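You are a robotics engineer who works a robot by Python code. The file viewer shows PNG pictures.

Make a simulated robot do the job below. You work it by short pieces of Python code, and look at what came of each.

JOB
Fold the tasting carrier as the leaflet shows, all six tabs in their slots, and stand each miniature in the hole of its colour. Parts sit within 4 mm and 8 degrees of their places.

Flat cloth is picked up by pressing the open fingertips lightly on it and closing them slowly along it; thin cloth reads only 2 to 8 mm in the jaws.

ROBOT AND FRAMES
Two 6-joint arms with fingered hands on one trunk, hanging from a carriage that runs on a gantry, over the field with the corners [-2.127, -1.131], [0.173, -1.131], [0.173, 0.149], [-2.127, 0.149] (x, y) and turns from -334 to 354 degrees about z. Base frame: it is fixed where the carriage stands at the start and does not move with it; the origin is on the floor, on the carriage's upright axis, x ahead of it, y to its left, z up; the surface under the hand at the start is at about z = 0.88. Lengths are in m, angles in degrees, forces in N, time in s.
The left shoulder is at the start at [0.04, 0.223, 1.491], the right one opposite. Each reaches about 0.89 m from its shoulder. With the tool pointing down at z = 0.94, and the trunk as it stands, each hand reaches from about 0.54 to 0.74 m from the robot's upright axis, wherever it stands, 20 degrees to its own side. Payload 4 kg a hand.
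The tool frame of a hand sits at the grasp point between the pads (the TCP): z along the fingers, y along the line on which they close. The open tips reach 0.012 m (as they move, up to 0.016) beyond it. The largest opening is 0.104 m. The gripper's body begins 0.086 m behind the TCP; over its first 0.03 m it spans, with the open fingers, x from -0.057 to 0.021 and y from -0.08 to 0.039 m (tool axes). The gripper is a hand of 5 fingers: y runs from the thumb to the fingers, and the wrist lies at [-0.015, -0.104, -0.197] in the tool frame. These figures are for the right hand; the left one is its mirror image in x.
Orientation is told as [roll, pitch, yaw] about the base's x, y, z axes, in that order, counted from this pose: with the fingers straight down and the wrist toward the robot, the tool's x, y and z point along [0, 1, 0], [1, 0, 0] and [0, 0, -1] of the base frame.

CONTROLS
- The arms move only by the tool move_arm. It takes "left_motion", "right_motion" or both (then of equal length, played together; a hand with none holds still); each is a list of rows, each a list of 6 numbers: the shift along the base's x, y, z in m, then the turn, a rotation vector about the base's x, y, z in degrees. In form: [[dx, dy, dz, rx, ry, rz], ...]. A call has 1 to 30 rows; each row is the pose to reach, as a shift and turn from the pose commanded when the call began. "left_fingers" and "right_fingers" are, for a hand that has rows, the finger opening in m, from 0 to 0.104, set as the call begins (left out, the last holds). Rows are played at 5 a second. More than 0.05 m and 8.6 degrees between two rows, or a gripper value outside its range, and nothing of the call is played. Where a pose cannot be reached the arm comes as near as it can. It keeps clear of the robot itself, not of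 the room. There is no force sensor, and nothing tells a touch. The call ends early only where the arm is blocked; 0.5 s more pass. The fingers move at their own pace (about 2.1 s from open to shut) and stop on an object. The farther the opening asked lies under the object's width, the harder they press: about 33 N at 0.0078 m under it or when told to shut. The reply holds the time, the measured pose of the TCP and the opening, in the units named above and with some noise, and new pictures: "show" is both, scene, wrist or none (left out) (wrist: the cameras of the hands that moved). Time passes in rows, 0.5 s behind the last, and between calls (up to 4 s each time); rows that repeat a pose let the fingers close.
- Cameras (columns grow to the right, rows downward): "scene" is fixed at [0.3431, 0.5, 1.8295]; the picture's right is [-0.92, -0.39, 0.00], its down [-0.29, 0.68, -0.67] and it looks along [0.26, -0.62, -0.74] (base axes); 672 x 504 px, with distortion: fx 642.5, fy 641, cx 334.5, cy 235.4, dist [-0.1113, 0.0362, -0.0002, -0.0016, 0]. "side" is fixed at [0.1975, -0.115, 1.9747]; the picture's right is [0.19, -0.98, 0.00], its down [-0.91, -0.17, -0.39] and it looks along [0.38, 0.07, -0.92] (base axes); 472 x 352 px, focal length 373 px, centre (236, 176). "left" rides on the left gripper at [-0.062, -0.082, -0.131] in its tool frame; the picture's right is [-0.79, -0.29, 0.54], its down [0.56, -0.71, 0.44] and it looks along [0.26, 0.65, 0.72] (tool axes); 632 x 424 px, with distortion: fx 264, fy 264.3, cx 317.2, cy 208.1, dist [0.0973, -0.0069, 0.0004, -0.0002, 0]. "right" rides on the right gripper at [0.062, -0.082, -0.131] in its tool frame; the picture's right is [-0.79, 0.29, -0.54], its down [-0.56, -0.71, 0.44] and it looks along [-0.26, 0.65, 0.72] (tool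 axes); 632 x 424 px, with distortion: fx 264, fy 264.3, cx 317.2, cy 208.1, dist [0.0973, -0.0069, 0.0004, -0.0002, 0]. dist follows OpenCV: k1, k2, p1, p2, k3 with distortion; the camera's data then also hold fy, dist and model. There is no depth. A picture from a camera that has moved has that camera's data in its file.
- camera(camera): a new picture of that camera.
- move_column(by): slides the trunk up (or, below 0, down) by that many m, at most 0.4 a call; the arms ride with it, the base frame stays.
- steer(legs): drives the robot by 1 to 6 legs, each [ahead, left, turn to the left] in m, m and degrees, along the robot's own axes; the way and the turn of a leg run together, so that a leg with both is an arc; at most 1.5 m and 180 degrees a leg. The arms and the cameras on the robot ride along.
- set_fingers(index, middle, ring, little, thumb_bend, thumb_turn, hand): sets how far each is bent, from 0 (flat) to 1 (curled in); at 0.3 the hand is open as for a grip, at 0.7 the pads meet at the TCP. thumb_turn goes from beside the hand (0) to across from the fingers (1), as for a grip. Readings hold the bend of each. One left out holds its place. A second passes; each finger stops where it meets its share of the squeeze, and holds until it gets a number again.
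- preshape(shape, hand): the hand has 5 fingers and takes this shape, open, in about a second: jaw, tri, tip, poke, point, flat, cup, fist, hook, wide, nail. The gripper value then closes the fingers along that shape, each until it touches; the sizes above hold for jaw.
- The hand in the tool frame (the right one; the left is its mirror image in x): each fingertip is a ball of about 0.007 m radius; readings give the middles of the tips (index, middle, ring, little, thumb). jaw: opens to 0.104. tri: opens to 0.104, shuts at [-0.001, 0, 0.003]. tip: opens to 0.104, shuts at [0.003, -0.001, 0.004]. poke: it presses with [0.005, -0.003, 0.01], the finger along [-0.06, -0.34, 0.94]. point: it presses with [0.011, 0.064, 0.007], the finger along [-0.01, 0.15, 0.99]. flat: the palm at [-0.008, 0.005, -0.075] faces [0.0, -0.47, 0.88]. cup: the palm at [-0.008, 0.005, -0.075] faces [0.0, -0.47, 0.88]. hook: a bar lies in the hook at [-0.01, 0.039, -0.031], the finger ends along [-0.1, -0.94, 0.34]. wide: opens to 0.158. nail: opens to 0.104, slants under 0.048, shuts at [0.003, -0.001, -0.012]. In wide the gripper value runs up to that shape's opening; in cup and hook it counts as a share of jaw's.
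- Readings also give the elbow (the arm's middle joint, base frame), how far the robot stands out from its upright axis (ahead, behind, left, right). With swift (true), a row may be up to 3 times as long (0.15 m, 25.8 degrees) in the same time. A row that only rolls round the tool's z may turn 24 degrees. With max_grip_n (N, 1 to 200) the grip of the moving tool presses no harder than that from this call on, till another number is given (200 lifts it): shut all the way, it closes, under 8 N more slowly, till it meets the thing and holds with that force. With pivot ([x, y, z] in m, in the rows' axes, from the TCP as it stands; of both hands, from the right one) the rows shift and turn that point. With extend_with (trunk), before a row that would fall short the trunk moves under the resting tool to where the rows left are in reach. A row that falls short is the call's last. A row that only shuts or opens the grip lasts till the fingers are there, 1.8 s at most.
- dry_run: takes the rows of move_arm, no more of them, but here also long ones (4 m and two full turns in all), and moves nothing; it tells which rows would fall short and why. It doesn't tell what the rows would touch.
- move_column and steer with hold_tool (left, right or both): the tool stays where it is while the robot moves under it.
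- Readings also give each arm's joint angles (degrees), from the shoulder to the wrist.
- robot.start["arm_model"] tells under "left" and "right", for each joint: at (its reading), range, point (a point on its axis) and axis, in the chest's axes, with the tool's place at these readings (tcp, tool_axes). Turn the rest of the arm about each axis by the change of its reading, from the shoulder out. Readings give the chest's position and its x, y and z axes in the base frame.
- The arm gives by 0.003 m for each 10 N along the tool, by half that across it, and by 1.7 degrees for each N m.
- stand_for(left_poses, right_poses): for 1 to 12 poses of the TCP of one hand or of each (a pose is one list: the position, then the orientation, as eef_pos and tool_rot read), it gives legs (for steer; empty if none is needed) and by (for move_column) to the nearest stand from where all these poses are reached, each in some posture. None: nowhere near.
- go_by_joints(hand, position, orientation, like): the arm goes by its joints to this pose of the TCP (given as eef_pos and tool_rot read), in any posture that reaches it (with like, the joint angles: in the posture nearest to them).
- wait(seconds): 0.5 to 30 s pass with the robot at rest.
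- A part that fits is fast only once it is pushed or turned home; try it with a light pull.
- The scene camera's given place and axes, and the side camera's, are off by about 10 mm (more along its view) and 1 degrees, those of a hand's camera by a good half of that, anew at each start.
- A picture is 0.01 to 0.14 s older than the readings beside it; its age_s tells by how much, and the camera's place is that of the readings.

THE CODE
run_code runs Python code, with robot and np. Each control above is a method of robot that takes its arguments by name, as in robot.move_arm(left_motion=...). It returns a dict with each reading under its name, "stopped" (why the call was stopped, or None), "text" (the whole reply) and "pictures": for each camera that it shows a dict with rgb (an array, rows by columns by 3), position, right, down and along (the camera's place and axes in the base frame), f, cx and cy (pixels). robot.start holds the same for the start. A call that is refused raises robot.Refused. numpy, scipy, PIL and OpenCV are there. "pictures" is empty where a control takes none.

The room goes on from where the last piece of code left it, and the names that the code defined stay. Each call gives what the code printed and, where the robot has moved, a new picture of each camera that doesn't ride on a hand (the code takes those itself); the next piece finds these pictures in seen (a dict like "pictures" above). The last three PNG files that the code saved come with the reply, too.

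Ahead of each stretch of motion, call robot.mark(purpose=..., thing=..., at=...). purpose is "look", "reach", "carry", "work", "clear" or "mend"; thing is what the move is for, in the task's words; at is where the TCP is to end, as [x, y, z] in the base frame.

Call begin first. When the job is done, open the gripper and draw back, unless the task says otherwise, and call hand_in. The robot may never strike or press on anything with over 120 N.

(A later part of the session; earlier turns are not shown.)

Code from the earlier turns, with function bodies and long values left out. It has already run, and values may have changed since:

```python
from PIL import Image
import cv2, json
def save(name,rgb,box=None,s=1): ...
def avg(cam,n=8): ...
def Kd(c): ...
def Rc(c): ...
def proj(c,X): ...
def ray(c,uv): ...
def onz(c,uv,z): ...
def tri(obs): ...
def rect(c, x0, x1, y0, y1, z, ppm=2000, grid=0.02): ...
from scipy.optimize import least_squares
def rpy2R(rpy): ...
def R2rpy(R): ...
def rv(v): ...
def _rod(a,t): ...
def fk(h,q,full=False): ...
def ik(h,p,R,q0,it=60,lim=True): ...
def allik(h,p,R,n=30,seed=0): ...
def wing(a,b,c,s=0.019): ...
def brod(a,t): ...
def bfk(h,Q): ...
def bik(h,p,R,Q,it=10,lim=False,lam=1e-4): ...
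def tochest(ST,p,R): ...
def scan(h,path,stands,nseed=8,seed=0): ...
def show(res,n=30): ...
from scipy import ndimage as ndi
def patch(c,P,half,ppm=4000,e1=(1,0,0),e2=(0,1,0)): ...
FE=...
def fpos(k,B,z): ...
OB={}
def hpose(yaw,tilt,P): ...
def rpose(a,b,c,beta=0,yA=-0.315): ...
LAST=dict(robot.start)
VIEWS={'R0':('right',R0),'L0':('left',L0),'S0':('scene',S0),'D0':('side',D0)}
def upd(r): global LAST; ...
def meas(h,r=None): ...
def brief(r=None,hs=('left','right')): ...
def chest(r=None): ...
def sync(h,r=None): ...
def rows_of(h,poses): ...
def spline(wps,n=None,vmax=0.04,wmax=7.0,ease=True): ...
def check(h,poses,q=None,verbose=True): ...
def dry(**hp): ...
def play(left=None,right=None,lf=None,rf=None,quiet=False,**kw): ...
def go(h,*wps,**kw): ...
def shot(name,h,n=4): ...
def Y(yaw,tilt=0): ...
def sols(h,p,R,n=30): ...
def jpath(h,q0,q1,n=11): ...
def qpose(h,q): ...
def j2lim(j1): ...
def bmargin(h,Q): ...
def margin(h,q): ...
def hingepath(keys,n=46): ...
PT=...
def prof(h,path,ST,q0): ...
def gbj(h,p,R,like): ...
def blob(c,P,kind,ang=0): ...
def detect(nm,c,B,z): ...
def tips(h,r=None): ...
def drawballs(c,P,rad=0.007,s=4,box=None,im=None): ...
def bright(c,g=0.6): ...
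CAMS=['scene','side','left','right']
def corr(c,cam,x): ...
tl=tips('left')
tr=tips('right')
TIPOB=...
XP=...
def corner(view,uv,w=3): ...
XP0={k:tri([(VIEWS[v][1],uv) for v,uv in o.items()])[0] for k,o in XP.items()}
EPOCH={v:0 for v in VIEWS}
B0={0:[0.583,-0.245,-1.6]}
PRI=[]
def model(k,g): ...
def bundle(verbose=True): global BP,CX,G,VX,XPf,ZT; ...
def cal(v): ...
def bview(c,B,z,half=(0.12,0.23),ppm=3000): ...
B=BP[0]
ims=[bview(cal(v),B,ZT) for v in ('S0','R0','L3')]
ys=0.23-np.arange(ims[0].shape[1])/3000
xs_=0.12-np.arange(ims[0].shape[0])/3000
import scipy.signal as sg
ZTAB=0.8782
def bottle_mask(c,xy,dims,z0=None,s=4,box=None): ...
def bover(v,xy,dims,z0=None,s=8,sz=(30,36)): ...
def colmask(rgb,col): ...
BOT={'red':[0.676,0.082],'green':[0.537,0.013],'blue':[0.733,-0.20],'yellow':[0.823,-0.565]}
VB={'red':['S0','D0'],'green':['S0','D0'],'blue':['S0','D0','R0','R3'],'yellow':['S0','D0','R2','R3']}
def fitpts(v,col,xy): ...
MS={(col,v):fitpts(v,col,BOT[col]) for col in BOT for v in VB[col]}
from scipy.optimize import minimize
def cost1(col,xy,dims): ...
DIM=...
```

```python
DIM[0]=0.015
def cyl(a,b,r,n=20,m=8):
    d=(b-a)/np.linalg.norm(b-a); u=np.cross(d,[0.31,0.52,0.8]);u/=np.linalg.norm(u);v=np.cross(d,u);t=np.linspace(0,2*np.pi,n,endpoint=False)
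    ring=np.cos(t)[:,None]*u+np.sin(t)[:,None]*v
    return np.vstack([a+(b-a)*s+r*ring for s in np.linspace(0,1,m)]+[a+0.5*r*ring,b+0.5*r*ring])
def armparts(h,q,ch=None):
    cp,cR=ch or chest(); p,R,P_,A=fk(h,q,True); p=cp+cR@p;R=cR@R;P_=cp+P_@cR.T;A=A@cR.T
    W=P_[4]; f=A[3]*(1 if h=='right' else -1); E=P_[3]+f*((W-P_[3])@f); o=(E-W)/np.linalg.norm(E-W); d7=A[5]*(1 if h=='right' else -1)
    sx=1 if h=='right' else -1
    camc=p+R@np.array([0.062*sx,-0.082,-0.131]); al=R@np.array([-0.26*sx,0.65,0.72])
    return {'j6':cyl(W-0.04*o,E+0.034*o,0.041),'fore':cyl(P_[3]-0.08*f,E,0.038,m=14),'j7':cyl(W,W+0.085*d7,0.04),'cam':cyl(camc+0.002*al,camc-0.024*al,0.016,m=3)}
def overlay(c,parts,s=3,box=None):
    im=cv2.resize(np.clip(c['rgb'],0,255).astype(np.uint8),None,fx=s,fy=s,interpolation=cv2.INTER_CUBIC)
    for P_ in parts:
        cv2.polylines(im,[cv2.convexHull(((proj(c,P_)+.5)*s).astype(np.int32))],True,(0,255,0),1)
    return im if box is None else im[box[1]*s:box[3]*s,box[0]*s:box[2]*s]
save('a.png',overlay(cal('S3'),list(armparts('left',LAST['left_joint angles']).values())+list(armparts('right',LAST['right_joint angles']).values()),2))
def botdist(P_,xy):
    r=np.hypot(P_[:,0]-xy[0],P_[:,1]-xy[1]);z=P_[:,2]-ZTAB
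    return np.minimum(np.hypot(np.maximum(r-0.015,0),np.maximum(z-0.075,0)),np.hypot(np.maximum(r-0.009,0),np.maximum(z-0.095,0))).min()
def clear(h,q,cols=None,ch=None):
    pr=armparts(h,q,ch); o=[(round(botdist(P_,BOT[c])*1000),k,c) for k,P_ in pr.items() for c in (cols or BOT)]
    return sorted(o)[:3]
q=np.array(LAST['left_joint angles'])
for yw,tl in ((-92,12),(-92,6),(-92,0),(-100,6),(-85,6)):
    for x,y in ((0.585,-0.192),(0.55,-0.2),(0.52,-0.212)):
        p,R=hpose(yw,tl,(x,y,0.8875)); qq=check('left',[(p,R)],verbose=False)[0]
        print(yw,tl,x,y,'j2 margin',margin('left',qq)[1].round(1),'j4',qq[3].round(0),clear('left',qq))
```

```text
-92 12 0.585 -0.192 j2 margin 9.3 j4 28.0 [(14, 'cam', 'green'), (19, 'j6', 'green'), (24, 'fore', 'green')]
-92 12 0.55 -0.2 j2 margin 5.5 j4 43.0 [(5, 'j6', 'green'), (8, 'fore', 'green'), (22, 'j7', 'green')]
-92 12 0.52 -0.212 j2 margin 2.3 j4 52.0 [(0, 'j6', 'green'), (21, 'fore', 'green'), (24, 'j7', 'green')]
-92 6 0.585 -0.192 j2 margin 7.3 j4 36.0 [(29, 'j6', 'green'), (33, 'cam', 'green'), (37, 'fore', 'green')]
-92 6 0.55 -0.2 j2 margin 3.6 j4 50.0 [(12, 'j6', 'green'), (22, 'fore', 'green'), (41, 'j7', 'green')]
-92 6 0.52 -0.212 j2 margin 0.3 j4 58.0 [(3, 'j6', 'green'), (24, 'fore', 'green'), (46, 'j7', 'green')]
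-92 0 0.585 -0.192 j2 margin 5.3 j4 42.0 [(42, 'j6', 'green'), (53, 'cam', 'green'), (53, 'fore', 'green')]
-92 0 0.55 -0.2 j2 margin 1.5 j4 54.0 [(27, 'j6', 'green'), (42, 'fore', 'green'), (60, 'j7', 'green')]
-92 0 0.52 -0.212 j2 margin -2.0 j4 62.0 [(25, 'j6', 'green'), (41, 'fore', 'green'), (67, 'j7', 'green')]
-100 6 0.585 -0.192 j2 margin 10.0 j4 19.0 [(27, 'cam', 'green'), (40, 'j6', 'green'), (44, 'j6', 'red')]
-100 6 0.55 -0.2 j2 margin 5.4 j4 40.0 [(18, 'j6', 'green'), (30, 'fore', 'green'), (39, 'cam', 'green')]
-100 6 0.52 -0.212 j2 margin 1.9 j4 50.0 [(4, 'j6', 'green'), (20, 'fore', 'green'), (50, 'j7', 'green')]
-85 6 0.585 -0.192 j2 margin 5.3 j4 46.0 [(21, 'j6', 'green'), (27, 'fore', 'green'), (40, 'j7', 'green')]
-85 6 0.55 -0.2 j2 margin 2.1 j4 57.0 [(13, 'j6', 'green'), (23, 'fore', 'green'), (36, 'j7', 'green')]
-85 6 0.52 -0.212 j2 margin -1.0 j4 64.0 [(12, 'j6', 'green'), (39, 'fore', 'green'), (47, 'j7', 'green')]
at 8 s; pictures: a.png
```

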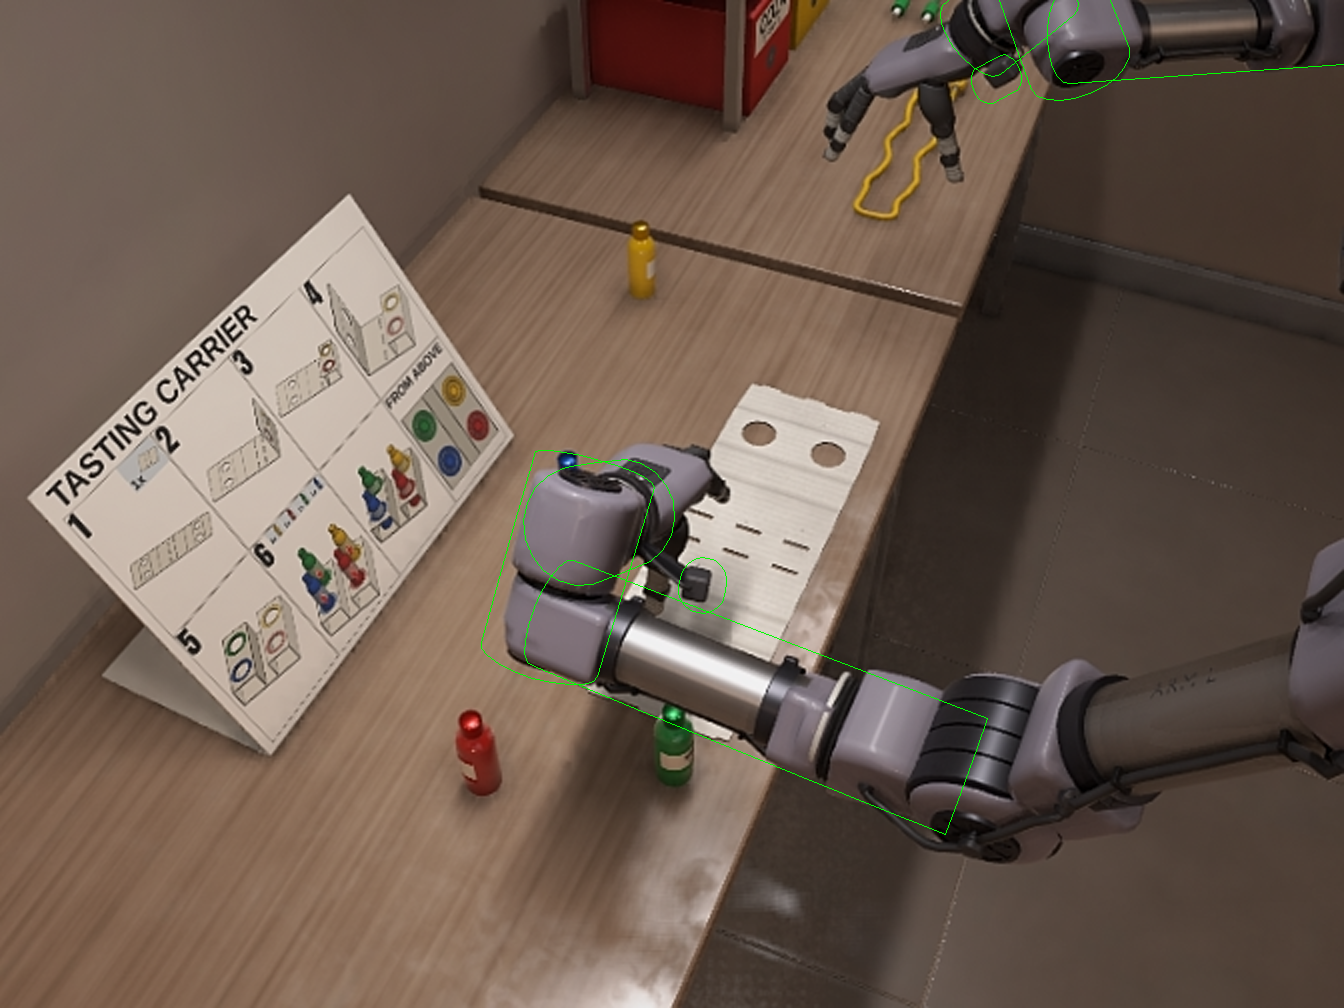

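```python
LA,LW,LD,LI,LT,YS=0.0738,0.040,0.0578,0.0381,0.0413,0.0163
TH=0.0025
def wingpts(a,b,c):
    a,b,c=np.radians([a,b,c]); Bp=LW*np.exp(1j*a); Cp=Bp+LD*np.exp(1j*(a+b)); return Bp,Cp,np.exp(1j*(a+b+c))
def bframe(B): return np.array([B[0],B[1],ZT-TH/2]),rv([0,0,B[2]])
def pinch(side,B,a,b,c,beta,s=0.019,xb=-0.067):
    # side -1: right wing / right hand; +1: left wing / left hand
    Bp,Cp,d=wingpts(a,b,c); z=Cp+s*d; o,Rb=bframe(B)
    Rs=np.array([[0,-1,0],[0,0,-1],[1,0,0.]]).T
    return o+Rb@np.array([xb,side*(LA+z.real),z.imag]),Rb@rv([side*(a+b+c),0,0])@rv([0,0,-side*beta])@Rs
def holdpose(B,yaw,xb=0.026,yb=0.060,dz=0,tilt=0.6):
    o,Rb=bframe(B); return hpose(yaw+B[2],tilt,o+Rb@np.array([xb,yb,TH/2+0.007+dz-0.0007]))
cp,cR=chest()
for dz in (0,-0.015):
  for dy in (-0.005,-0.015,-0.025):
    B1=[0.511,BP[0][1]+dy,0]; ST=[cp[0],cp[1],cp[2]+dz,-0.1]
    print('dz',dz,'dy',dy)
    for pn in ('uniform','hyb','hyb2'):
        m,o=prof('right',[pinch(-1,B1,*t,-18) for t in hingepath(PT[pn])],ST,[-29,13,0,105,151,32,52]); print('   ',pn,m,o[:,7].max().round(4))
    for yw in (-95,-100):
        m,o=prof('left',[holdpose(BP[0],yw),holdpose(B1,yw)],ST,[26,-6,0,40,-139,68,86]); print('   hold',yw,m,o[:,7].max().round(4),clear('left',o[1,:7],ch=(np.array(ST[:3]),cR)))
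```

```text
dz 0 dy -0.005
    uniform [ 37.1   1.1  41.9  10.7  21.3 106.3] 0.0
    hyb [ 37.3   2.3  42.3  10.7  20.  104.5] 0.0
    hyb2 [ 37.3   3.5  34.2  10.7  16.1 102.2] 0.0
   hold -95 [85.9  1.8 18.  11.9 37.  89.5] 0.0 [(25, 'j6', 'green'), (40, 'fore', 'green'), (53, 'j7', 'green')]
   hold -100 [89.1  2.6  5.2 11.9 35.7 93.7] 0.0068 [(28, 'j6', 'green'), (42, 'fore', 'green'), (56, 'j7', 'green')]
dz 0 dy -0.015
    uniform [ 37.1   2.3  42.1   9.9  21.2 106.5] 0.0
    hyb [ 37.3   3.5  42.    9.9  19.9 104.6] 0.0
    hyb2 [ 37.4   4.7  33.6   9.9  15.9 102.1] 0.0
   hold -95 [86.3  0.9 18.  11.  37.8 89.2] 0.0 [(24, 'j6', 'green'), (39, 'fore', 'green'), (61, 'j7', 'green')]
   hold -100 [89.6  1.8  5.2 11.2 36.5 93.4] 0.0068 [(26, 'j6', 'green'), (41, 'fore', 'green'), (64, 'cam', 'green')]
dz 0 dy -0.025
    uniform [ 37.2   3.6  42.3   9.2  21.1 106.7] 0.0
    hyb [ 37.3   4.8  41.7   9.2  19.6 104.7] 0.0
    hyb2 [ 37.4   5.9  32.9   9.2  15.6 102.1] 0.0
   hold -95 [86.7  0.  18.  10.2 38.6 88.9] 0.0 [(24, 'j6', 'green'), (39, 'fore', 'green'), (68, 'j7', 'green')]
   hold -100 [90.1  1.   5.2 10.5 37.5 93.1] 0.0068 [(26, 'j6', 'green'), (42, 'fore', 'green'), (71, 'cam', 'green')]
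dz -0.015 dy -0.005
    uniform [ 36.    0.6  38.5   8.6  25.5 108.9] 0.0
    hyb [ 36.1   1.9  39.4   8.6  24.4 107.4] 0.0
    hyb2 [ 36.2   3.2  40.2   8.6  21.6 105.1] 0.0
   hold -95 [85.2  1.3 26.9 11.2 34.2 87.9] 0.0 [(25, 'j6', 'green'), (39, 'fore', 'green'), (53, 'j7', 'green')]
   hold -100 [88.3  2.1 12.7 11.3 32.8 92.1] 0.0 [(29, 'j6', 'green'), (43, 'fore', 'green'), (56, 'j7', 'green')]
dz -0.015 dy -0.015
    uniform [ 36.    1.9  38.7   8.   25.4 109.1] 0.0
    hyb [ 36.2   3.2  39.6   8.   24.3 107.5] 0.0
    hyb2 [ 36.2   4.5  40.5   8.   21.4 105.2] 0.0
   hold -95 [85.5  0.3 26.9 10.3 34.9 87.6] 0.0 [(24, 'j6', 'green'), (38, 'fore', 'green'), (61, 'j7', 'green')]
   hold -100 [88.7  1.2 12.7 10.5 33.6 91.8] 0.0 [(27, 'j6', 'green'), (42, 'fore', 'green'), (64, 'cam', 'green')]
dz -0.015 dy -0.025
    uniform [ 36.    3.3  38.9   7.3  25.3 109.3] 0.0
    hyb [ 36.2   4.5  39.9   7.3  24.1 107.6] 0.0
    hyb2 [ 36.2   5.8  40.8   7.3  21.2 105.2] 0.0
   hold -95 [85.9 -0.6 26.9  9.5 35.7 87.3] 0.0 [(24, 'j6', 'green'), (38, 'fore', 'green'), (68, 'j7', 'green')]
   hold -100 [89.2  0.4 12.7  9.7 34.5 91.5] 0.0 [(27, 'j6', 'green'), (42, 'fore', 'green'), (71, 'cam', 'green')]
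at 8 s; pictures: none, as the robot has not moved
```

```python
HY=-95; HX,HYB=0.024,0.064
B1=[0.511,BP[0][1]-0.005,0.0]
p8=holdpose(BP[0],HY,HX,HYB,0.010); p60=holdpose(BP[0],HY,HX,HYB,0.06,3)
pa=go('left',p60,p8,vmax=0.025)
Q=check('left',pa); print(min(clear('left',q)[0] for q in Q))
rest=[holdpose(BP[0],HY,HX,HYB,-0.002),holdpose(B1,HY,HX,HYB,-0.002)]
r=dry(left=pa+rest)
if 'short' not in r['text']:
    robot.mark(purpose='reach',thing='tasting carrier',at=p8[0].tolist())
    play(left=pa); shot('L4','left'); EPOCH['L4']=0; print(tips('left'))
    save('a.png',VIEWS['L4'][1]['rgb'],None,2)
```

```text
left n 7 min margin [92.  7. 27. 17. 26. 82.] max step 6.9 err 0.0 end [  38.   -9.    0.   29. -147.   71.   77.]
(52, 'cam', 'green')
dry: every row is in reach
left fingertips at the last pose, as now bent (base frame): [[0.524, -0.19, 0.886], [0.545, -0.192, 0.885], [0.566, -0.194, 0.889], [0.59, -0.192, 0.907], [0.545, -0.074, 0.886]]
t 10.0 stopped None chest [0.0889, -0.1003, 1.4594] [0.0867, -0.1056, -0.2]
  left [0.6102, -0.1281, 0.9016] [0.0, -0.8, -96.7] open 0.1037 q [37.6, -8.8, 0.0, 28.6, -147.1, 70.7, 76.6]  err mm [-0.6  0.4  1.3] deg [-0.2  0.  -0.1]
  right [0.5381, -0.5336, 1.1507] [0.0, 0.0, -0.1] open 0.1035 q [-13.5, 69.2, 0.0, 125.7, 43.2, -60.3, 38.9]  err mm [-0.2  0.1 -0.1] deg [0. 0. 0.]
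[[ 0.5928 -0.1841  0.9003]
 [ 0.6138 -0.1882  0.8991]
 [ 0.6342 -0.1903  0.9017]
 [ 0.6583 -0.1887  0.9204]
 [ 0.6171 -0.0693  0.899 ]]
at 10 s; pictures: scene, side, a.png
```

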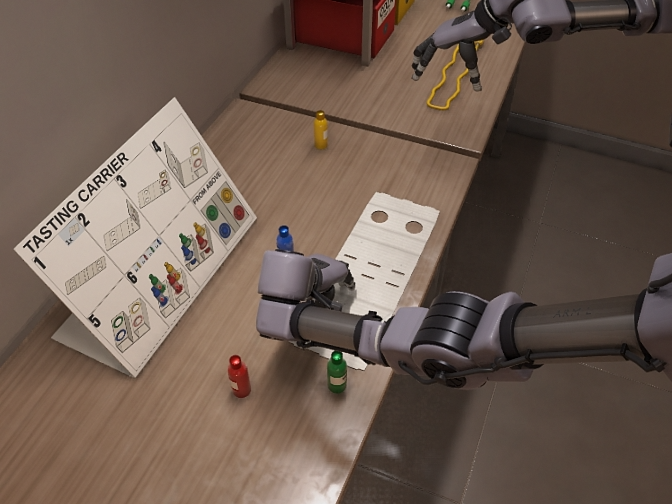

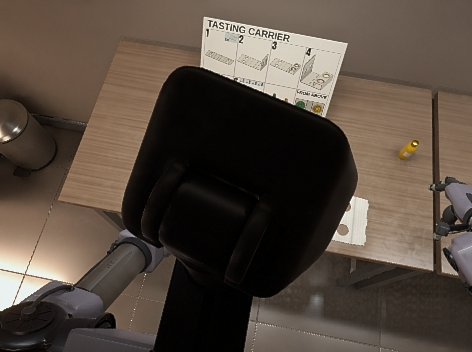

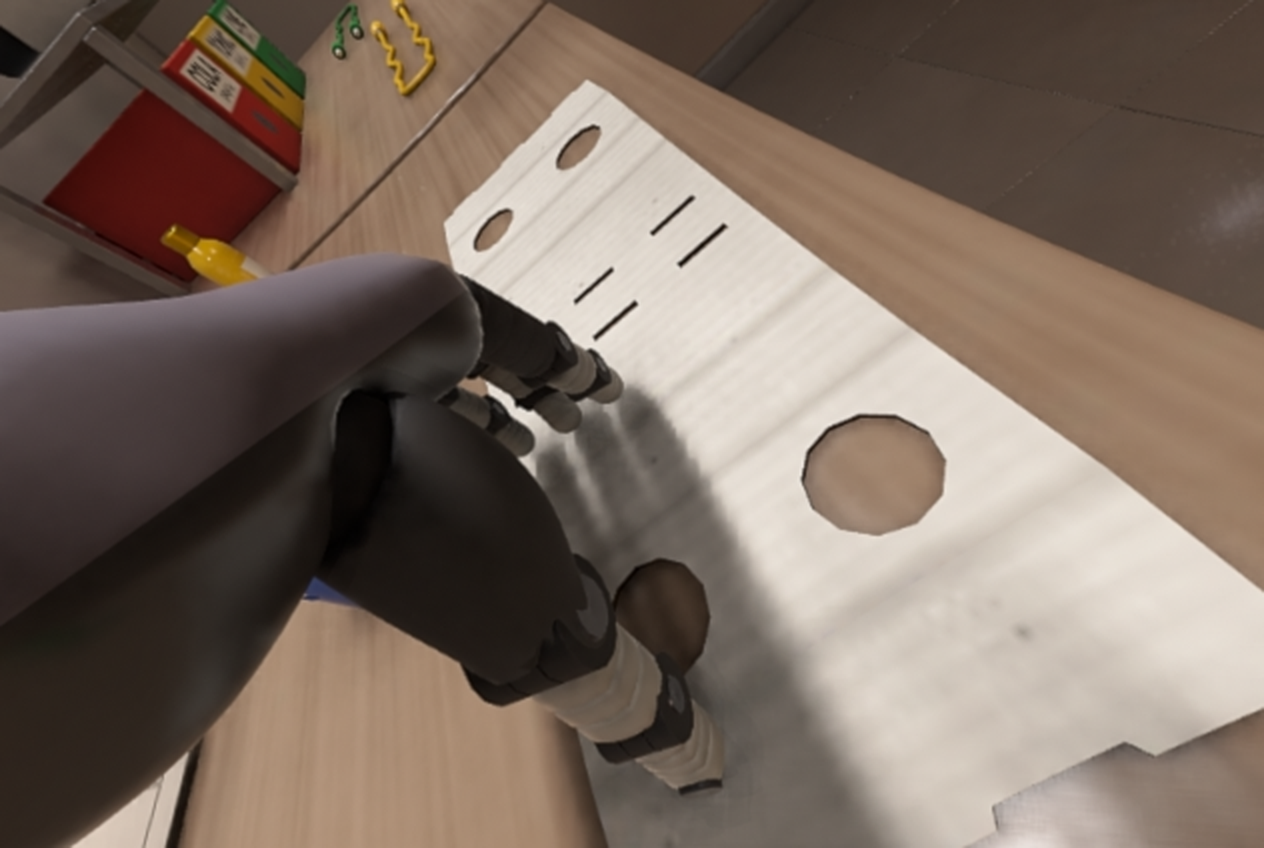

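```python
FE={k:tuple(model(k,G)) for k in FE}
def det(v,B=None):
    cam,c=VIEWS[v]; detect(v,corr(c,cam,CX[cam]),BP[EPOCH[v]] if B is None else B,ZT)
det('L4'); bundle(False)
p=holdpose(BP[0],HY,HX,HYB,-0.002)
robot.mark(purpose='reach',thing='tasting carrier',at=p[0].tolist())
play(left=go('left',p,n=3)); print(tips('left'),LAST['left_bend'],LAST['left_fingertips'])
shot('L5','left'); EPOCH['L5']=0; save('a.png',VIEWS['L5'][1]['rgb'],None,2)
```

```text
L4 ['hLn', 'hRf', 'hRn', 'sLm', 'sLn', 'sRm', 'sRn']
scene [ 0.0036  0.0016 -0.0105  0.3347  0.1553  0.5448] +- [0.0041 0.0037 0.0021 0.1711 0.1935 0.1096]
side [ 0.006   0.0003  0.0083 -0.2509  0.6002 -0.0451] +- [0.0057 0.0055 0.0027 0.2677 0.2839 0.155 ]
left [ 0.0017 -0.0002  0.0006  0.1801  0.6845 -0.4091] +- [0.0007 0.0007 0.001  0.1311 0.1253 0.1185]
right [ 0.0014  0.0023  0.003  -0.1006 -0.3624 -0.4326] +- [0.0008 0.0009 0.0013 0.1813 0.1703 0.1128]
G [0.0379 0.1426 0.0498 0.0163] +- [0.0001 0.0003 0.0001 0.0001] ztop 0.8814 0.0011
blank 0 [ 0.5776 -0.2493 -1.6144] +- [0.0006 0.0007 0.1185]
t 11.0 stopped None chest [0.089, -0.1, 1.4596] [0.0866, -0.1055, -0.2]
  left [0.6106, -0.1271, 0.8925] [0.1, -1.4, -96.9] open 0.1031 q [39.5, -8.5, 0.0, 23.0, -145.3, 67.9, 73.8]  err mm [0.5 1.2 3.4] deg [-0.8 -0.  -0.3]
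  right [0.5383, -0.5332, 1.1506] [0.0, 0.0, -0.1] open 0.1035 q [-13.5, 69.2, 0.0, 125.7, 43.2, -60.3, 38.8]  err mm [ 0.   0.5 -0.2] deg [0. 0. 0.]
[[ 0.593  -0.183   0.8918]
 [ 0.6126 -0.1864  0.8908]
 [ 0.6344 -0.1894  0.8933]
 [ 0.6584 -0.1876  0.9119]
 [ 0.6182 -0.0673  0.8894]] [0.3, 0.31, 0.3, 0.3, 0.3, 0.98] [[-0.0108, 0.0576, 0.0021], [0.0091, 0.0586, 0.0031], [0.0311, 0.059, 0.0007], [0.0548, 0.0548, -0.018], [0.0004, -0.0603, 0.0016]]
at 11 s; pictures: scene, side, a.png
```

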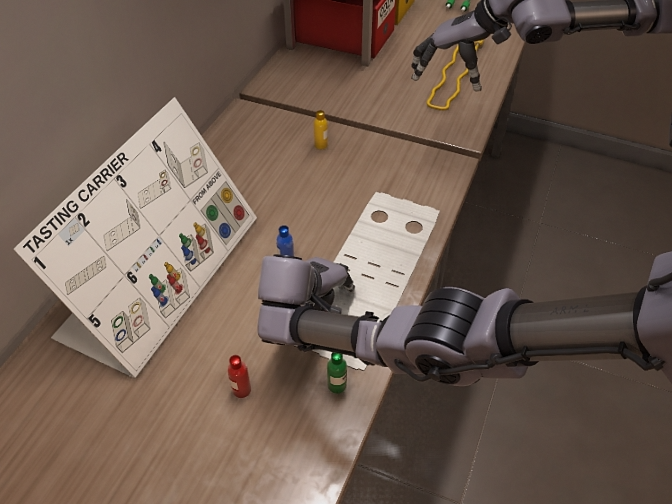

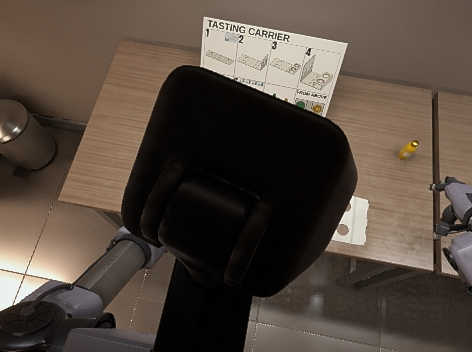

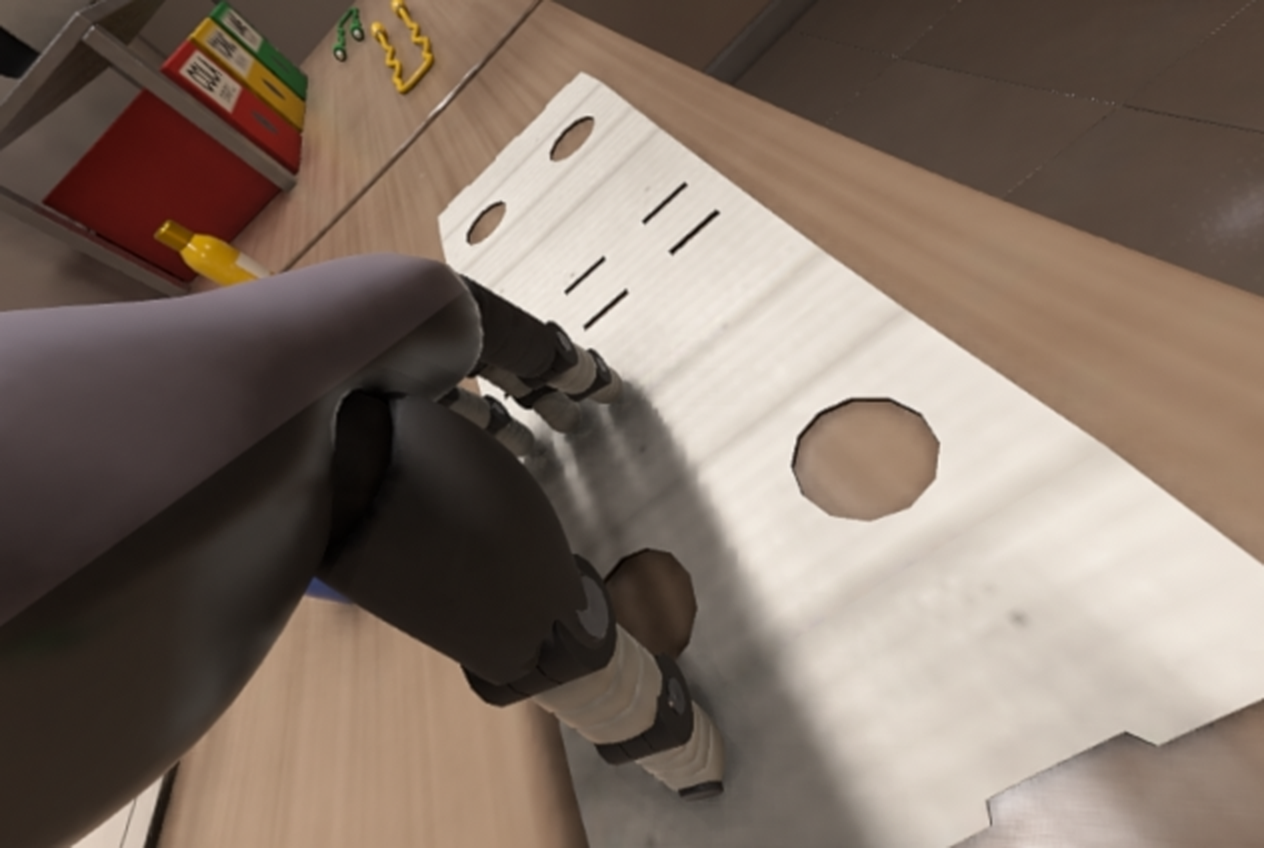

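```python
det('L5')
p=holdpose(B1,HY,HX,HYB,-0.002)
robot.mark(purpose='work',thing='tasting carrier',at=p[0].tolist())
play(left=go('left',p,n=8)); print(tips('left'),LAST['left_fingertips'])
shot('L6','left'); VIEWS['S6']=('scene',avg('scene',4)); shot('R6','right')
for v in ('L6','S6','R6'): EPOCH[v]=1
save('a.png',np.vstack([rect(corr(VIEWS[v][1],VIEWS[v][0],CX[VIEWS[v][0]]),0.41,0.63,-0.5,0.04,ZT,2000) for v in ('L6','S6','R6')]))
```

```text
L5 ['hLn', 'hRf', 'hRn', 'sLm', 'sLn', 'sRm', 'sRn']
t 13.0 stopped None chest [0.0897, -0.1001, 1.4611] [0.0867, -0.1056, -0.2]
  left [0.5453, -0.1322, 0.8939] [0.5, -1.4, -94.7] open 0.0979 q [19.7, -10.4, 0.0, 55.9, -150.7, 77.8, 82.0]  err mm [5.2 0.5 4.8] deg [-0.8 -0.4  0.3]
  right [0.5392, -0.5342, 1.1511] [0.0, 0.0, -0.1] open 0.1035 q [-13.5, 69.2, 0.0, 125.7, 43.2, -60.3, 38.9]  err mm [ 0.9 -0.5  0.3] deg [0. 0. 0.]
[[ 0.5298 -0.1888  0.8931]
 [ 0.5504 -0.1929  0.8913]
 [ 0.5715 -0.1935  0.8949]
 [ 0.5953 -0.1908  0.9137]
 [ 0.5505 -0.0732  0.8919]] [[-0.0108, 0.0576, 0.0021], [0.01, 0.06, 0.0042], [0.0311, 0.059, 0.0007], [0.0548, 0.0548, -0.018], [0.0003, -0.0593, 0.0006]]
at 18 s; pictures: scene, side, a.png
```

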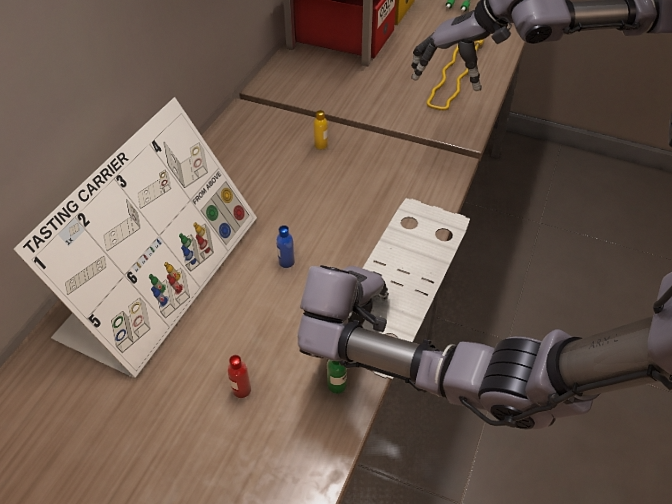

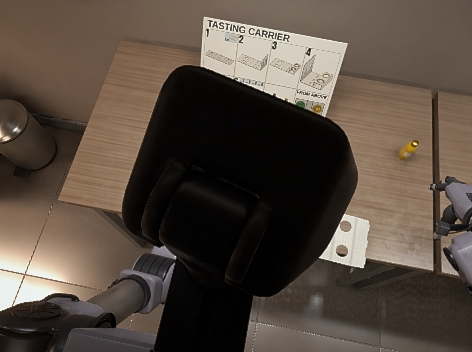

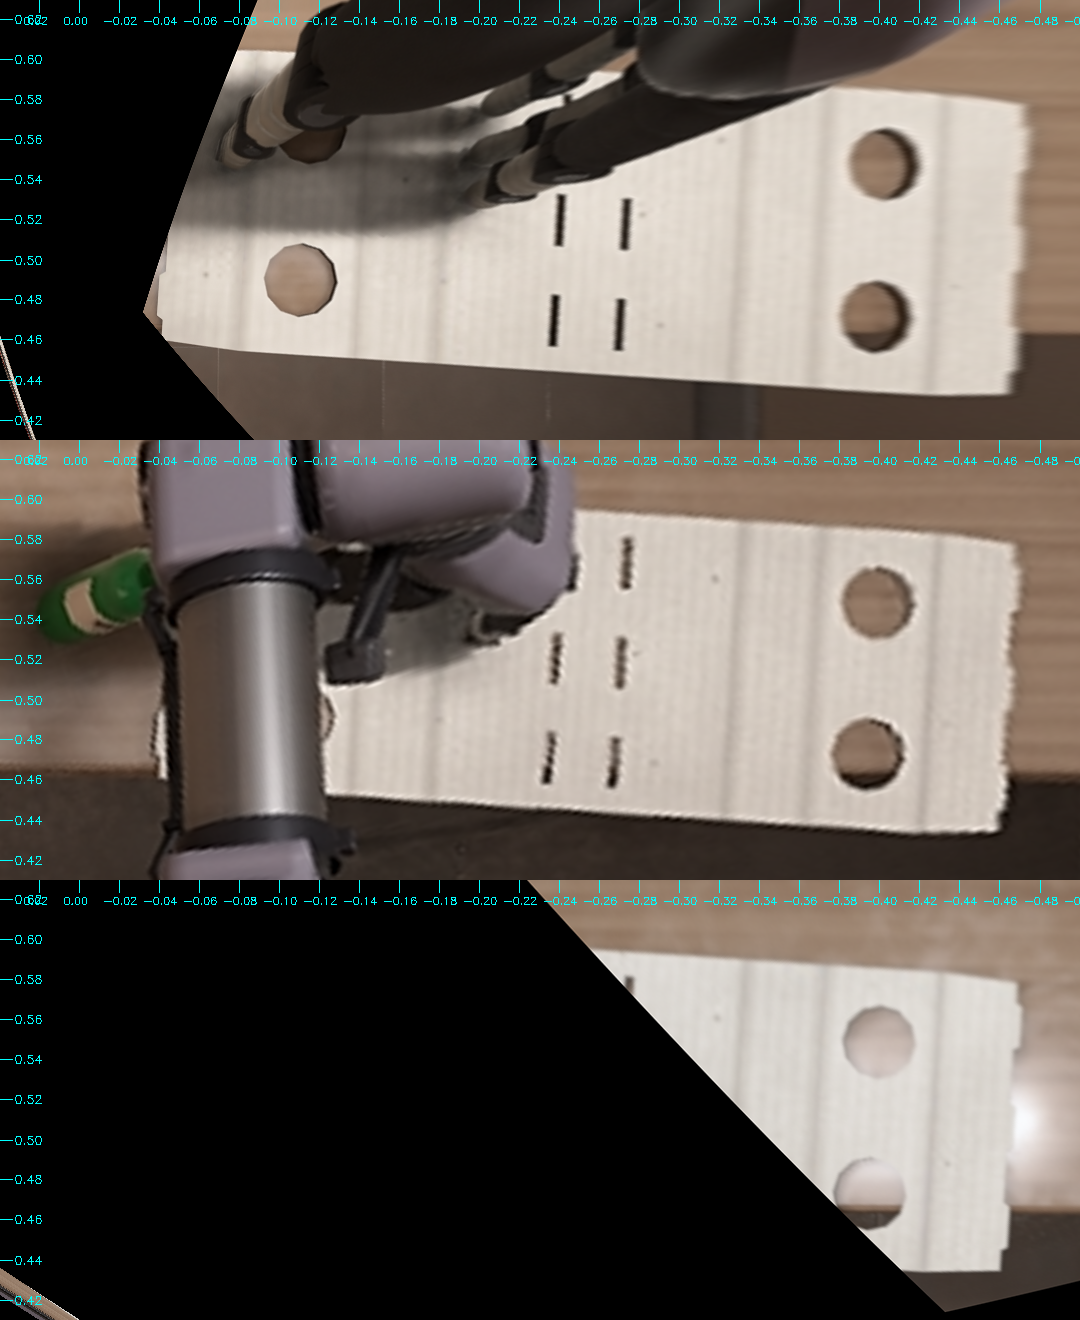

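```python
B0[1]=[0.518,-0.2545,-3.4]
for v in ('L6','S6','R6'): det(v,B0[1])
PRI=[lambda CX,g,z,BP,X:(z-0.8824)/0.001]
bundle(False); print(LAST['left_bend'])
B1=list(BP[1])
pre=pinch(-1,B1,0,0,0,-18,xb=-0.067-0.10)
s=sols('right',*pre); print(pre[0],[q.round(0) for q in s])
qp=[q for q in s if q[4]>100][0]
jpath('right',LAST['right_joint angles'],qp)
cp,cR=chest()
for pn in ('uniform','hyb','hyb2'):
    m,o=prof('right',[pinch(-1,B1,*t,-18) for t in hingepath(PT[pn])],[*cp,-0.1],[-29,13,0,105,151,32,52]); print('   ',pn,m,o[:,7].max().round(4))
```

```text
L6 ['hLn', 'hRf', 'hRn', 'sLm', 'sLn', 'sRm', 'sRn']
S6 ['hRf', 'hRn', 'sLm', 'sLn', 'sRf', 'sRm', 'sRn']
R6 ['hRf']
scene [ 0.0033  0.0012 -0.0105  0.3227  0.185   0.4923] +- [0.0038 0.0034 0.002  0.1548 0.1785 0.1011]
side [ 0.0056  0.0004  0.0079 -0.2612  0.6025 -0.0633] +- [0.0057 0.0055 0.0026 0.2671 0.2809 0.1524]
left [ 0.0018 -0.0005  0.0001  0.0957  0.6547 -0.4447] +- [0.0006 0.0006 0.0008 0.104  0.0959 0.1013]
right [ 0.0014  0.0022  0.0021 -0.1278 -0.3803 -0.4402] +- [0.0008 0.001  0.0012 0.1772 0.168  0.1056]
G [0.0379 0.1426 0.0499 0.0162] +- [0.0001 0.0002 0.0001 0.0001] ztop 0.8821 0.0007
blank 0 [ 0.5771 -0.249  -1.5995] +- [0.0006 0.0006 0.1136]
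blank 1 [ 0.519  -0.254  -3.5457] +- [0.0006 0.0007 0.1267]
[0.3, 0.3, 0.3, 0.3, 0.35, 0.98]
[ 0.3405 -0.4339  0.8808] [array([ -42.,    7.,    0.,   86., -104.,  -18.,  -55.]), array([-43.,  12.,   0., 107., 133.,  24.,  70.])]
  0.0 tcp [ 0.54  -0.534  1.153] wrist [ 0.435 -0.549  1.35 ] z [ 0.  0. -1.]
  0.1 tcp [ 0.528 -0.481  1.113] wrist [ 0.426 -0.554  1.299] z [-0.02  0.32 -0.95]
  0.2 tcp [ 0.517 -0.435  1.089] wrist [ 0.411 -0.553  1.246] z [ 0.    0.61 -0.79]
  0.3 tcp [ 0.51  -0.399  1.078] wrist [ 0.39  -0.546  1.195] z [ 0.08  0.82 -0.56]
  0.4 tcp [ 0.507 -0.379  1.071] wrist [ 0.363 -0.533  1.148] z [ 0.22  0.93 -0.3 ]
  0.5 tcp [ 0.503 -0.374  1.063] wrist [ 0.333 -0.513  1.104] z [ 0.4   0.91 -0.04]
  0.6 tcp [ 0.496 -0.383  1.047] wrist [ 0.299 -0.488  1.066] z [0.6  0.78 0.16]
  0.7 tcp [ 0.48  -0.401  1.019] wrist [ 0.264 -0.457  1.035] z [0.79 0.55 0.28]
  0.8 tcp [ 0.45 -0.42  0.98] wrist [ 0.229 -0.423  1.011] z [0.93 0.25 0.28]
  0.9 tcp [ 0.404 -0.434  0.932] wrist [ 0.194 -0.386  0.995] z [ 0.98 -0.07  0.18]
  1.0 tcp [ 0.341 -0.434  0.881] wrist [ 0.163 -0.347  0.985] z [ 0.93 -0.37  0.  ]
    uniform [ 37.2  -0.6  41.6  15.4  21.8 108.7] 0.0
    hyb [ 37.3   0.7  42.4  15.4  20.4 106.9] 0.0
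    hyb2 [ 37.3   1.9  35.4  15.4  16.5 104.4] 0.0
at 18 s; pictures: none, as the robot has not moved
```

```python
BETA=-18
pre=pinch(-1,B1,0,0,0,BETA,xb=-0.067-0.125); pre=(pre[0]+[0,0.0,0.02],pre[1])
qp=[q for q in sols('right',*pre) if q[4]>100][0]; print(qp,margin('right',qp))
cp,cR=chest(); ft=np.array(LAST['right_fingertips']); q0=np.array(LAST['right_joint angles'])
for t in np.linspace(0.6,1,9):
    p,R=qpose('right',q0*(1-t)+qp*t); F=p+ft@R.T
    print(round(t,2),np.hypot(np.maximum(0.434-F[:,0],0),np.maximum(F[:,2]-0.882,0)).min().round(3),end='; ')
robot.mark(purpose='reach',thing='right wing of the tasting carrier',at=pre[0].tolist())
r=upd(robot.preshape(shape='tri',hand='right')); print(r['right_fingertips'],r['right_bend'])
gbj('right',*pre,qp)
shot('R7','right'); VIEWS['S7']=('scene',avg('scene',4)); shot('L7','left')
for v in ('R7','S7','L7'): EPOCH[v]=1
TIPS={'R7':tips('right')}
save('a.png',drawballs(bright(cal('R7'),0.8),tips('right'),s=2))
save('b.png',drawballs(bright(cal('S7'),0.8),tips('right'),s=4,box=(330,120,672,400)))
```

```text
[-48.1444  12.3685   0.     112.63   131.8854  25.245   71.4398] [ 17.8556  23.3685  31.37    32.1146  89.755  100.5602]
0.6 0.092; 0.65 0.08; 0.7 0.068; 0.75 0.053; 0.8 0.038; 0.85 0.029; 0.9 0.039; 0.95 0.071; 1.0 0.106; [[0.0112, 0.0577, 0.0024], [-0.0102, 0.0584, 0.0044], [-0.0259, -0.0073, -0.051], [-0.0422, -0.0109, -0.0551], [0.0004, -0.0586, 0.0022]] [0.3, 0.3, 0.92, 0.92, 0.3, 0.98]
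t 22.5 stopped None chest [0.0882, -0.0997, 1.4626] [0.0867, -0.1056, -0.2]
  left [0.5447, -0.1328, 0.893] [0.5, -1.5, -94.8] open 0.0943 q [19.8, -10.4, 0.0, 55.5, -150.6, 77.7, 81.8]  err mm [ 4.6 -0.1  3.9] deg [-0.9 -0.4  0.2]
  right [0.3153, -0.4329, 0.9016] [-92.4, 89.8, 65.9] open 0.1039 q [-48.0, 12.6, 0.0, 112.6, 132.1, 25.4, 71.5]  err mm [-0.3 -0.5  0.8] deg [ 0.2 -0.1 -0.2]
at 27 s; pictures: scene, side, a.png, b.png
```

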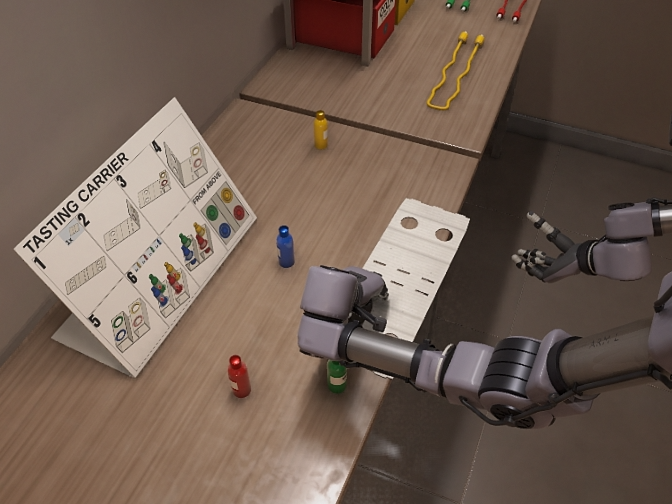

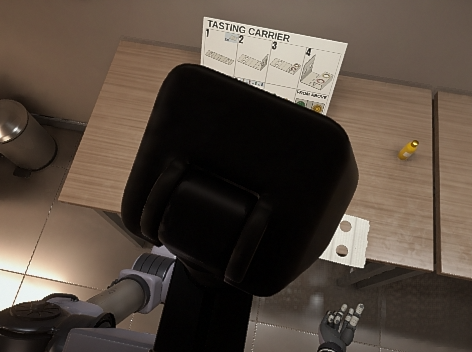

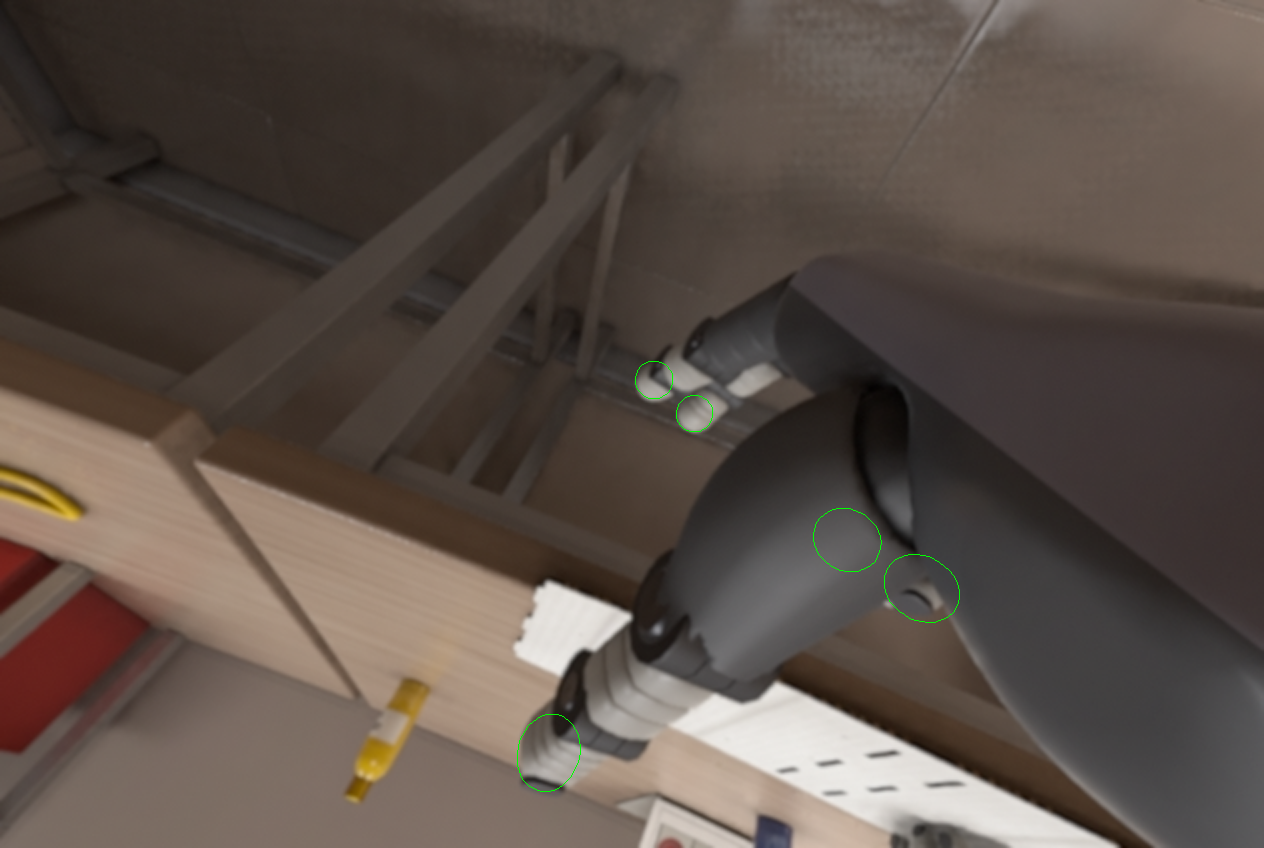

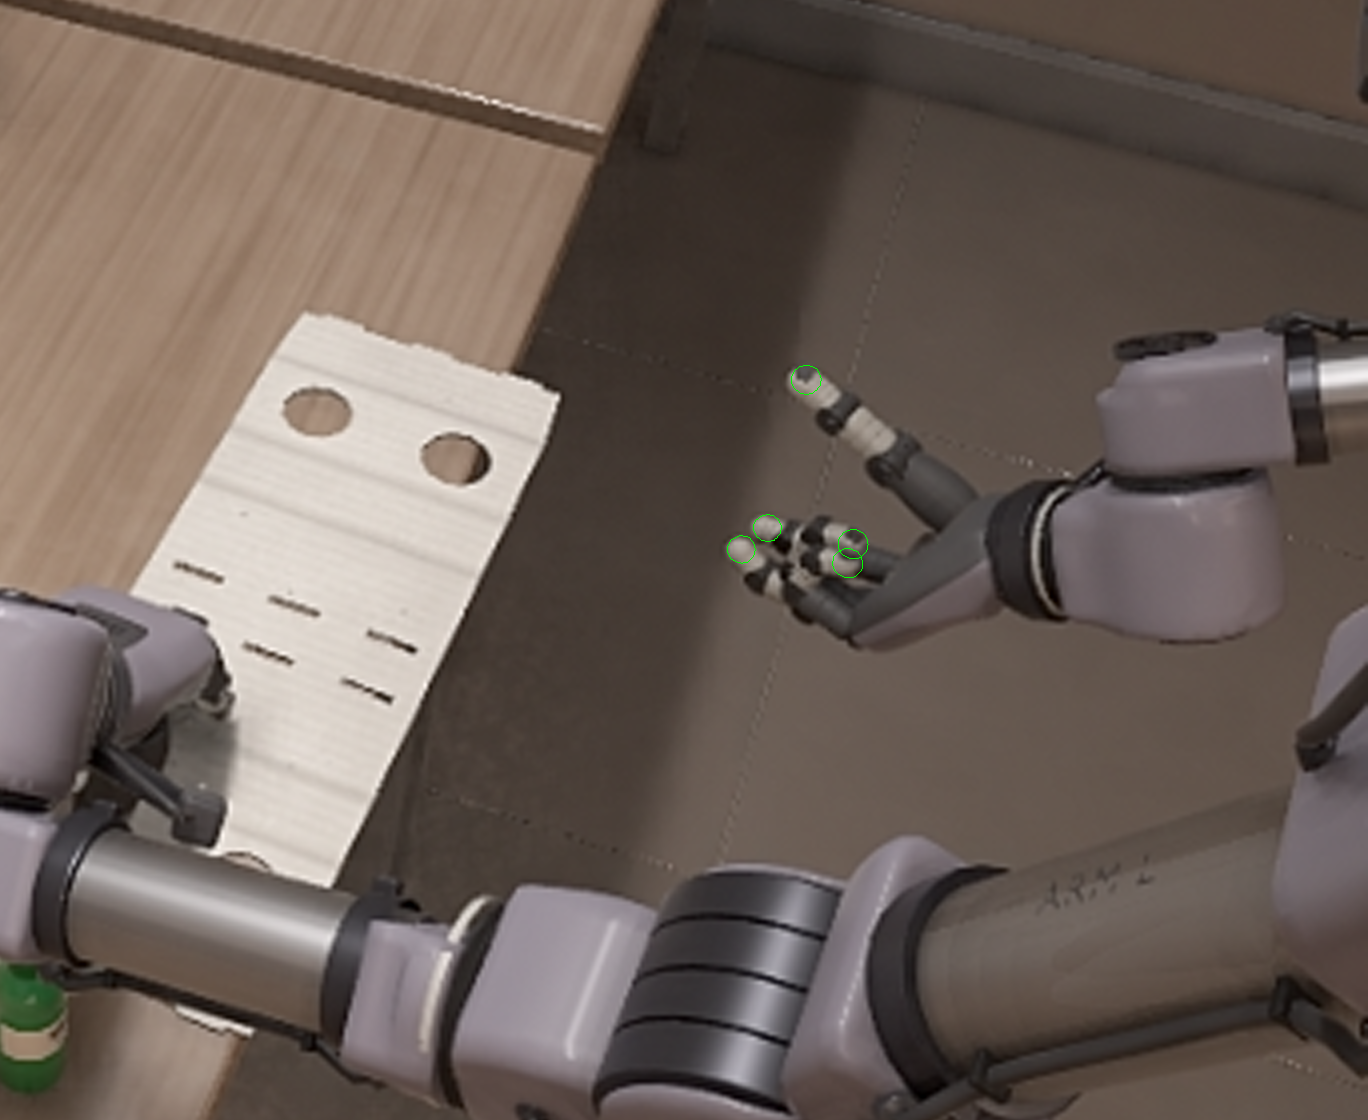

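```python
B0[2]=list(BP[1])
for v in ('R7','S7','L7'): EPOCH[v]=2; det(v,B0[2])
tr=tips('right')
TIPOB+=[('S7',tr[4],np.array([804,381])/4+[330,120]-.5,1.0),('S7',tr[1],np.array([741,549])/4+[330,120]-.5,.8),('S7',tr[0],np.array([767,527])/4+[330,120]-.5,.8)]
bundle(False); B1=list(BP[2]); print(LAST['left_bend'],LAST['left_fingertips'],tips('left'))
for pn in ('uniform','hyb','hyb2'):
    path=[pinch(-1,B1,*t,BETA) for t in hingepath(PT[pn],28)]
    Q=check('right',path); print(pn,Q[:,1].round(0)); dry(right=path)
```

```text
R7 ['sLf', 'sLm', 'sLn', 'sRf', 'sRm', 'sRn']
S7 ['hRf', 'hRn', 'sLm', 'sLn', 'sRf', 'sRm', 'sRn']
L7 ['hLn', 'hRf', 'hRn', 'sLm', 'sLn', 'sRm', 'sRn']
scene [ 0.0035  0.0019 -0.0106  0.3515  0.173   0.4958] +- [0.0032 0.0031 0.0018 0.1422 0.1468 0.0871]
side [ 0.0054  0.0003  0.0075 -0.2637  0.6009 -0.1011] +- [0.0056 0.0055 0.0025 0.2663 0.278  0.1382]
left [ 0.0018 -0.0007 -0.0003  0.0587  0.6303 -0.4616] +- [0.0005 0.0005 0.0007 0.0876 0.0813 0.0836]
right [ 0.0016  0.0021  0.002  -0.0747 -0.3983 -0.4842] +- [0.0007 0.0007 0.001  0.1034 0.113  0.0876]
G [0.0379 0.1427 0.0499 0.0163] +- [0.0001 0.0002 0.0001 0.0001] ztop 0.8823 0.0006
blank 0 [ 0.5771 -0.2488 -1.5544] +- [0.0005 0.0005 0.085 ]
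blank 1 [ 0.519  -0.2538 -3.5098] +- [0.0005 0.0005 0.1036]
blank 2 [ 0.5189 -0.2536 -3.6086] +- [0.0005 0.0005 0.097 ]
[0.3, 0.3, 0.3, 0.3, 0.38, 0.98] [[-0.0108, 0.0576, 0.0021], [0.0097, 0.0589, 0.004], [0.0311, 0.059, 0.0007], [0.0548, 0.0548, -0.018], [0.0008, -0.0584, 0.001]] [[ 0.5291 -0.1893  0.8923]
 [ 0.5495 -0.1924  0.8906]
 [ 0.5708 -0.1942  0.8941]
 [ 0.5946 -0.1915  0.9129]
 [ 0.5504 -0.0747  0.8905]]
right n 28 min margin [ 38.  -1.  42.  16.  21. 109.] max step 15.5 err 0.0 end [-28.   1.   0.  82. -63.  38. -29.]
uniform [ 13.   9.   5.  -0.  -4.  -8. -10. -11. -12. -11. -11. -10.  -9.  -8.  -7.  -6.  -4.  -3.  -2.  -1.   0.   1.   2.   2.   2.   2.   2.   1.]
dry: right hand would fall short: row 8, 9, 10, 11, 12, 13, 14, 15, 16, 17, 18, 19, 20, 21, 22, 23, 24, 25, 26, 27, 28 (row 8: the arm would meet the robot's body; short by 0.005 m and 4.0 degrees; another posture of the arm reaches the last pose; with extend_with the robot looks for a place from which the rows are in reach)
right fingertips at the last pose, as now bent (base frame): [[0.454, -0.209, 0.899], [0.461, -0.209, 0.918], [0.406, -0.271, 0.952], [0.405, -0.274, 0.969], [0.449, -0.327, 0.909]]
right n 28 min margin [ 38.   1.  42.  16.  20. 107.] max step 15.6 err 0.0 end [-28.   1.   0.  82. -63.  38. -29.]
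hyb [ 13.   9.   4.   0.  -4.  -7.  -9. -10. -10. -10.  -9.  -9.  -8.  -6.  -5.  -4.  -3.  -2.  -1.   0.   1.   2.   2.   3.   3.   3.   2.   1.]
dry: right hand would fall short: row 20 (row 20: the arm would meet the robot's body; short by 0.008 m and 298.0 degrees; another posture of the arm reaches the last pose; with extend_with the robot looks for a place from which the rows are in reach)
right fingertips at the last pose, as now bent (base frame): [[0.454, -0.209, 0.899], [0.461, -0.209, 0.918], [0.406, -0.271, 0.952], [0.405, -0.274, 0.969], [0.449, -0.327, 0.909]]
right n 28 min margin [ 38.   2.  34.  16.  16. 104.] max step 15.9 err 0.0 end [-28.   1.   0.  82. -63.  38. -29.]
hyb2 [13.  9.  4. -0. -4. -7. -8. -9. -9. -9. -8. -7. -6. -5. -4. -2. -1. -0.  1.  1.  2.  3.  3.  3.  3.  3.  2.  1.]
dry: right hand would fall short: row 20 (row 20: the arm would meet the robot's body; short by 0.009 m and 292.0 degrees; another posture of the arm reaches the last pose; with extend_with the robot looks for a place from which the rows are in reach)
right fingertips at the last pose, as now bent (base frame): [[0.454, -0.209, 0.899], [0.461, -0.209, 0.918], [0.406, -0.271, 0.952], [0.405, -0.274, 0.969], [0.449, -0.327, 0.909]]
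at 30 s; pictures: scene, side
```

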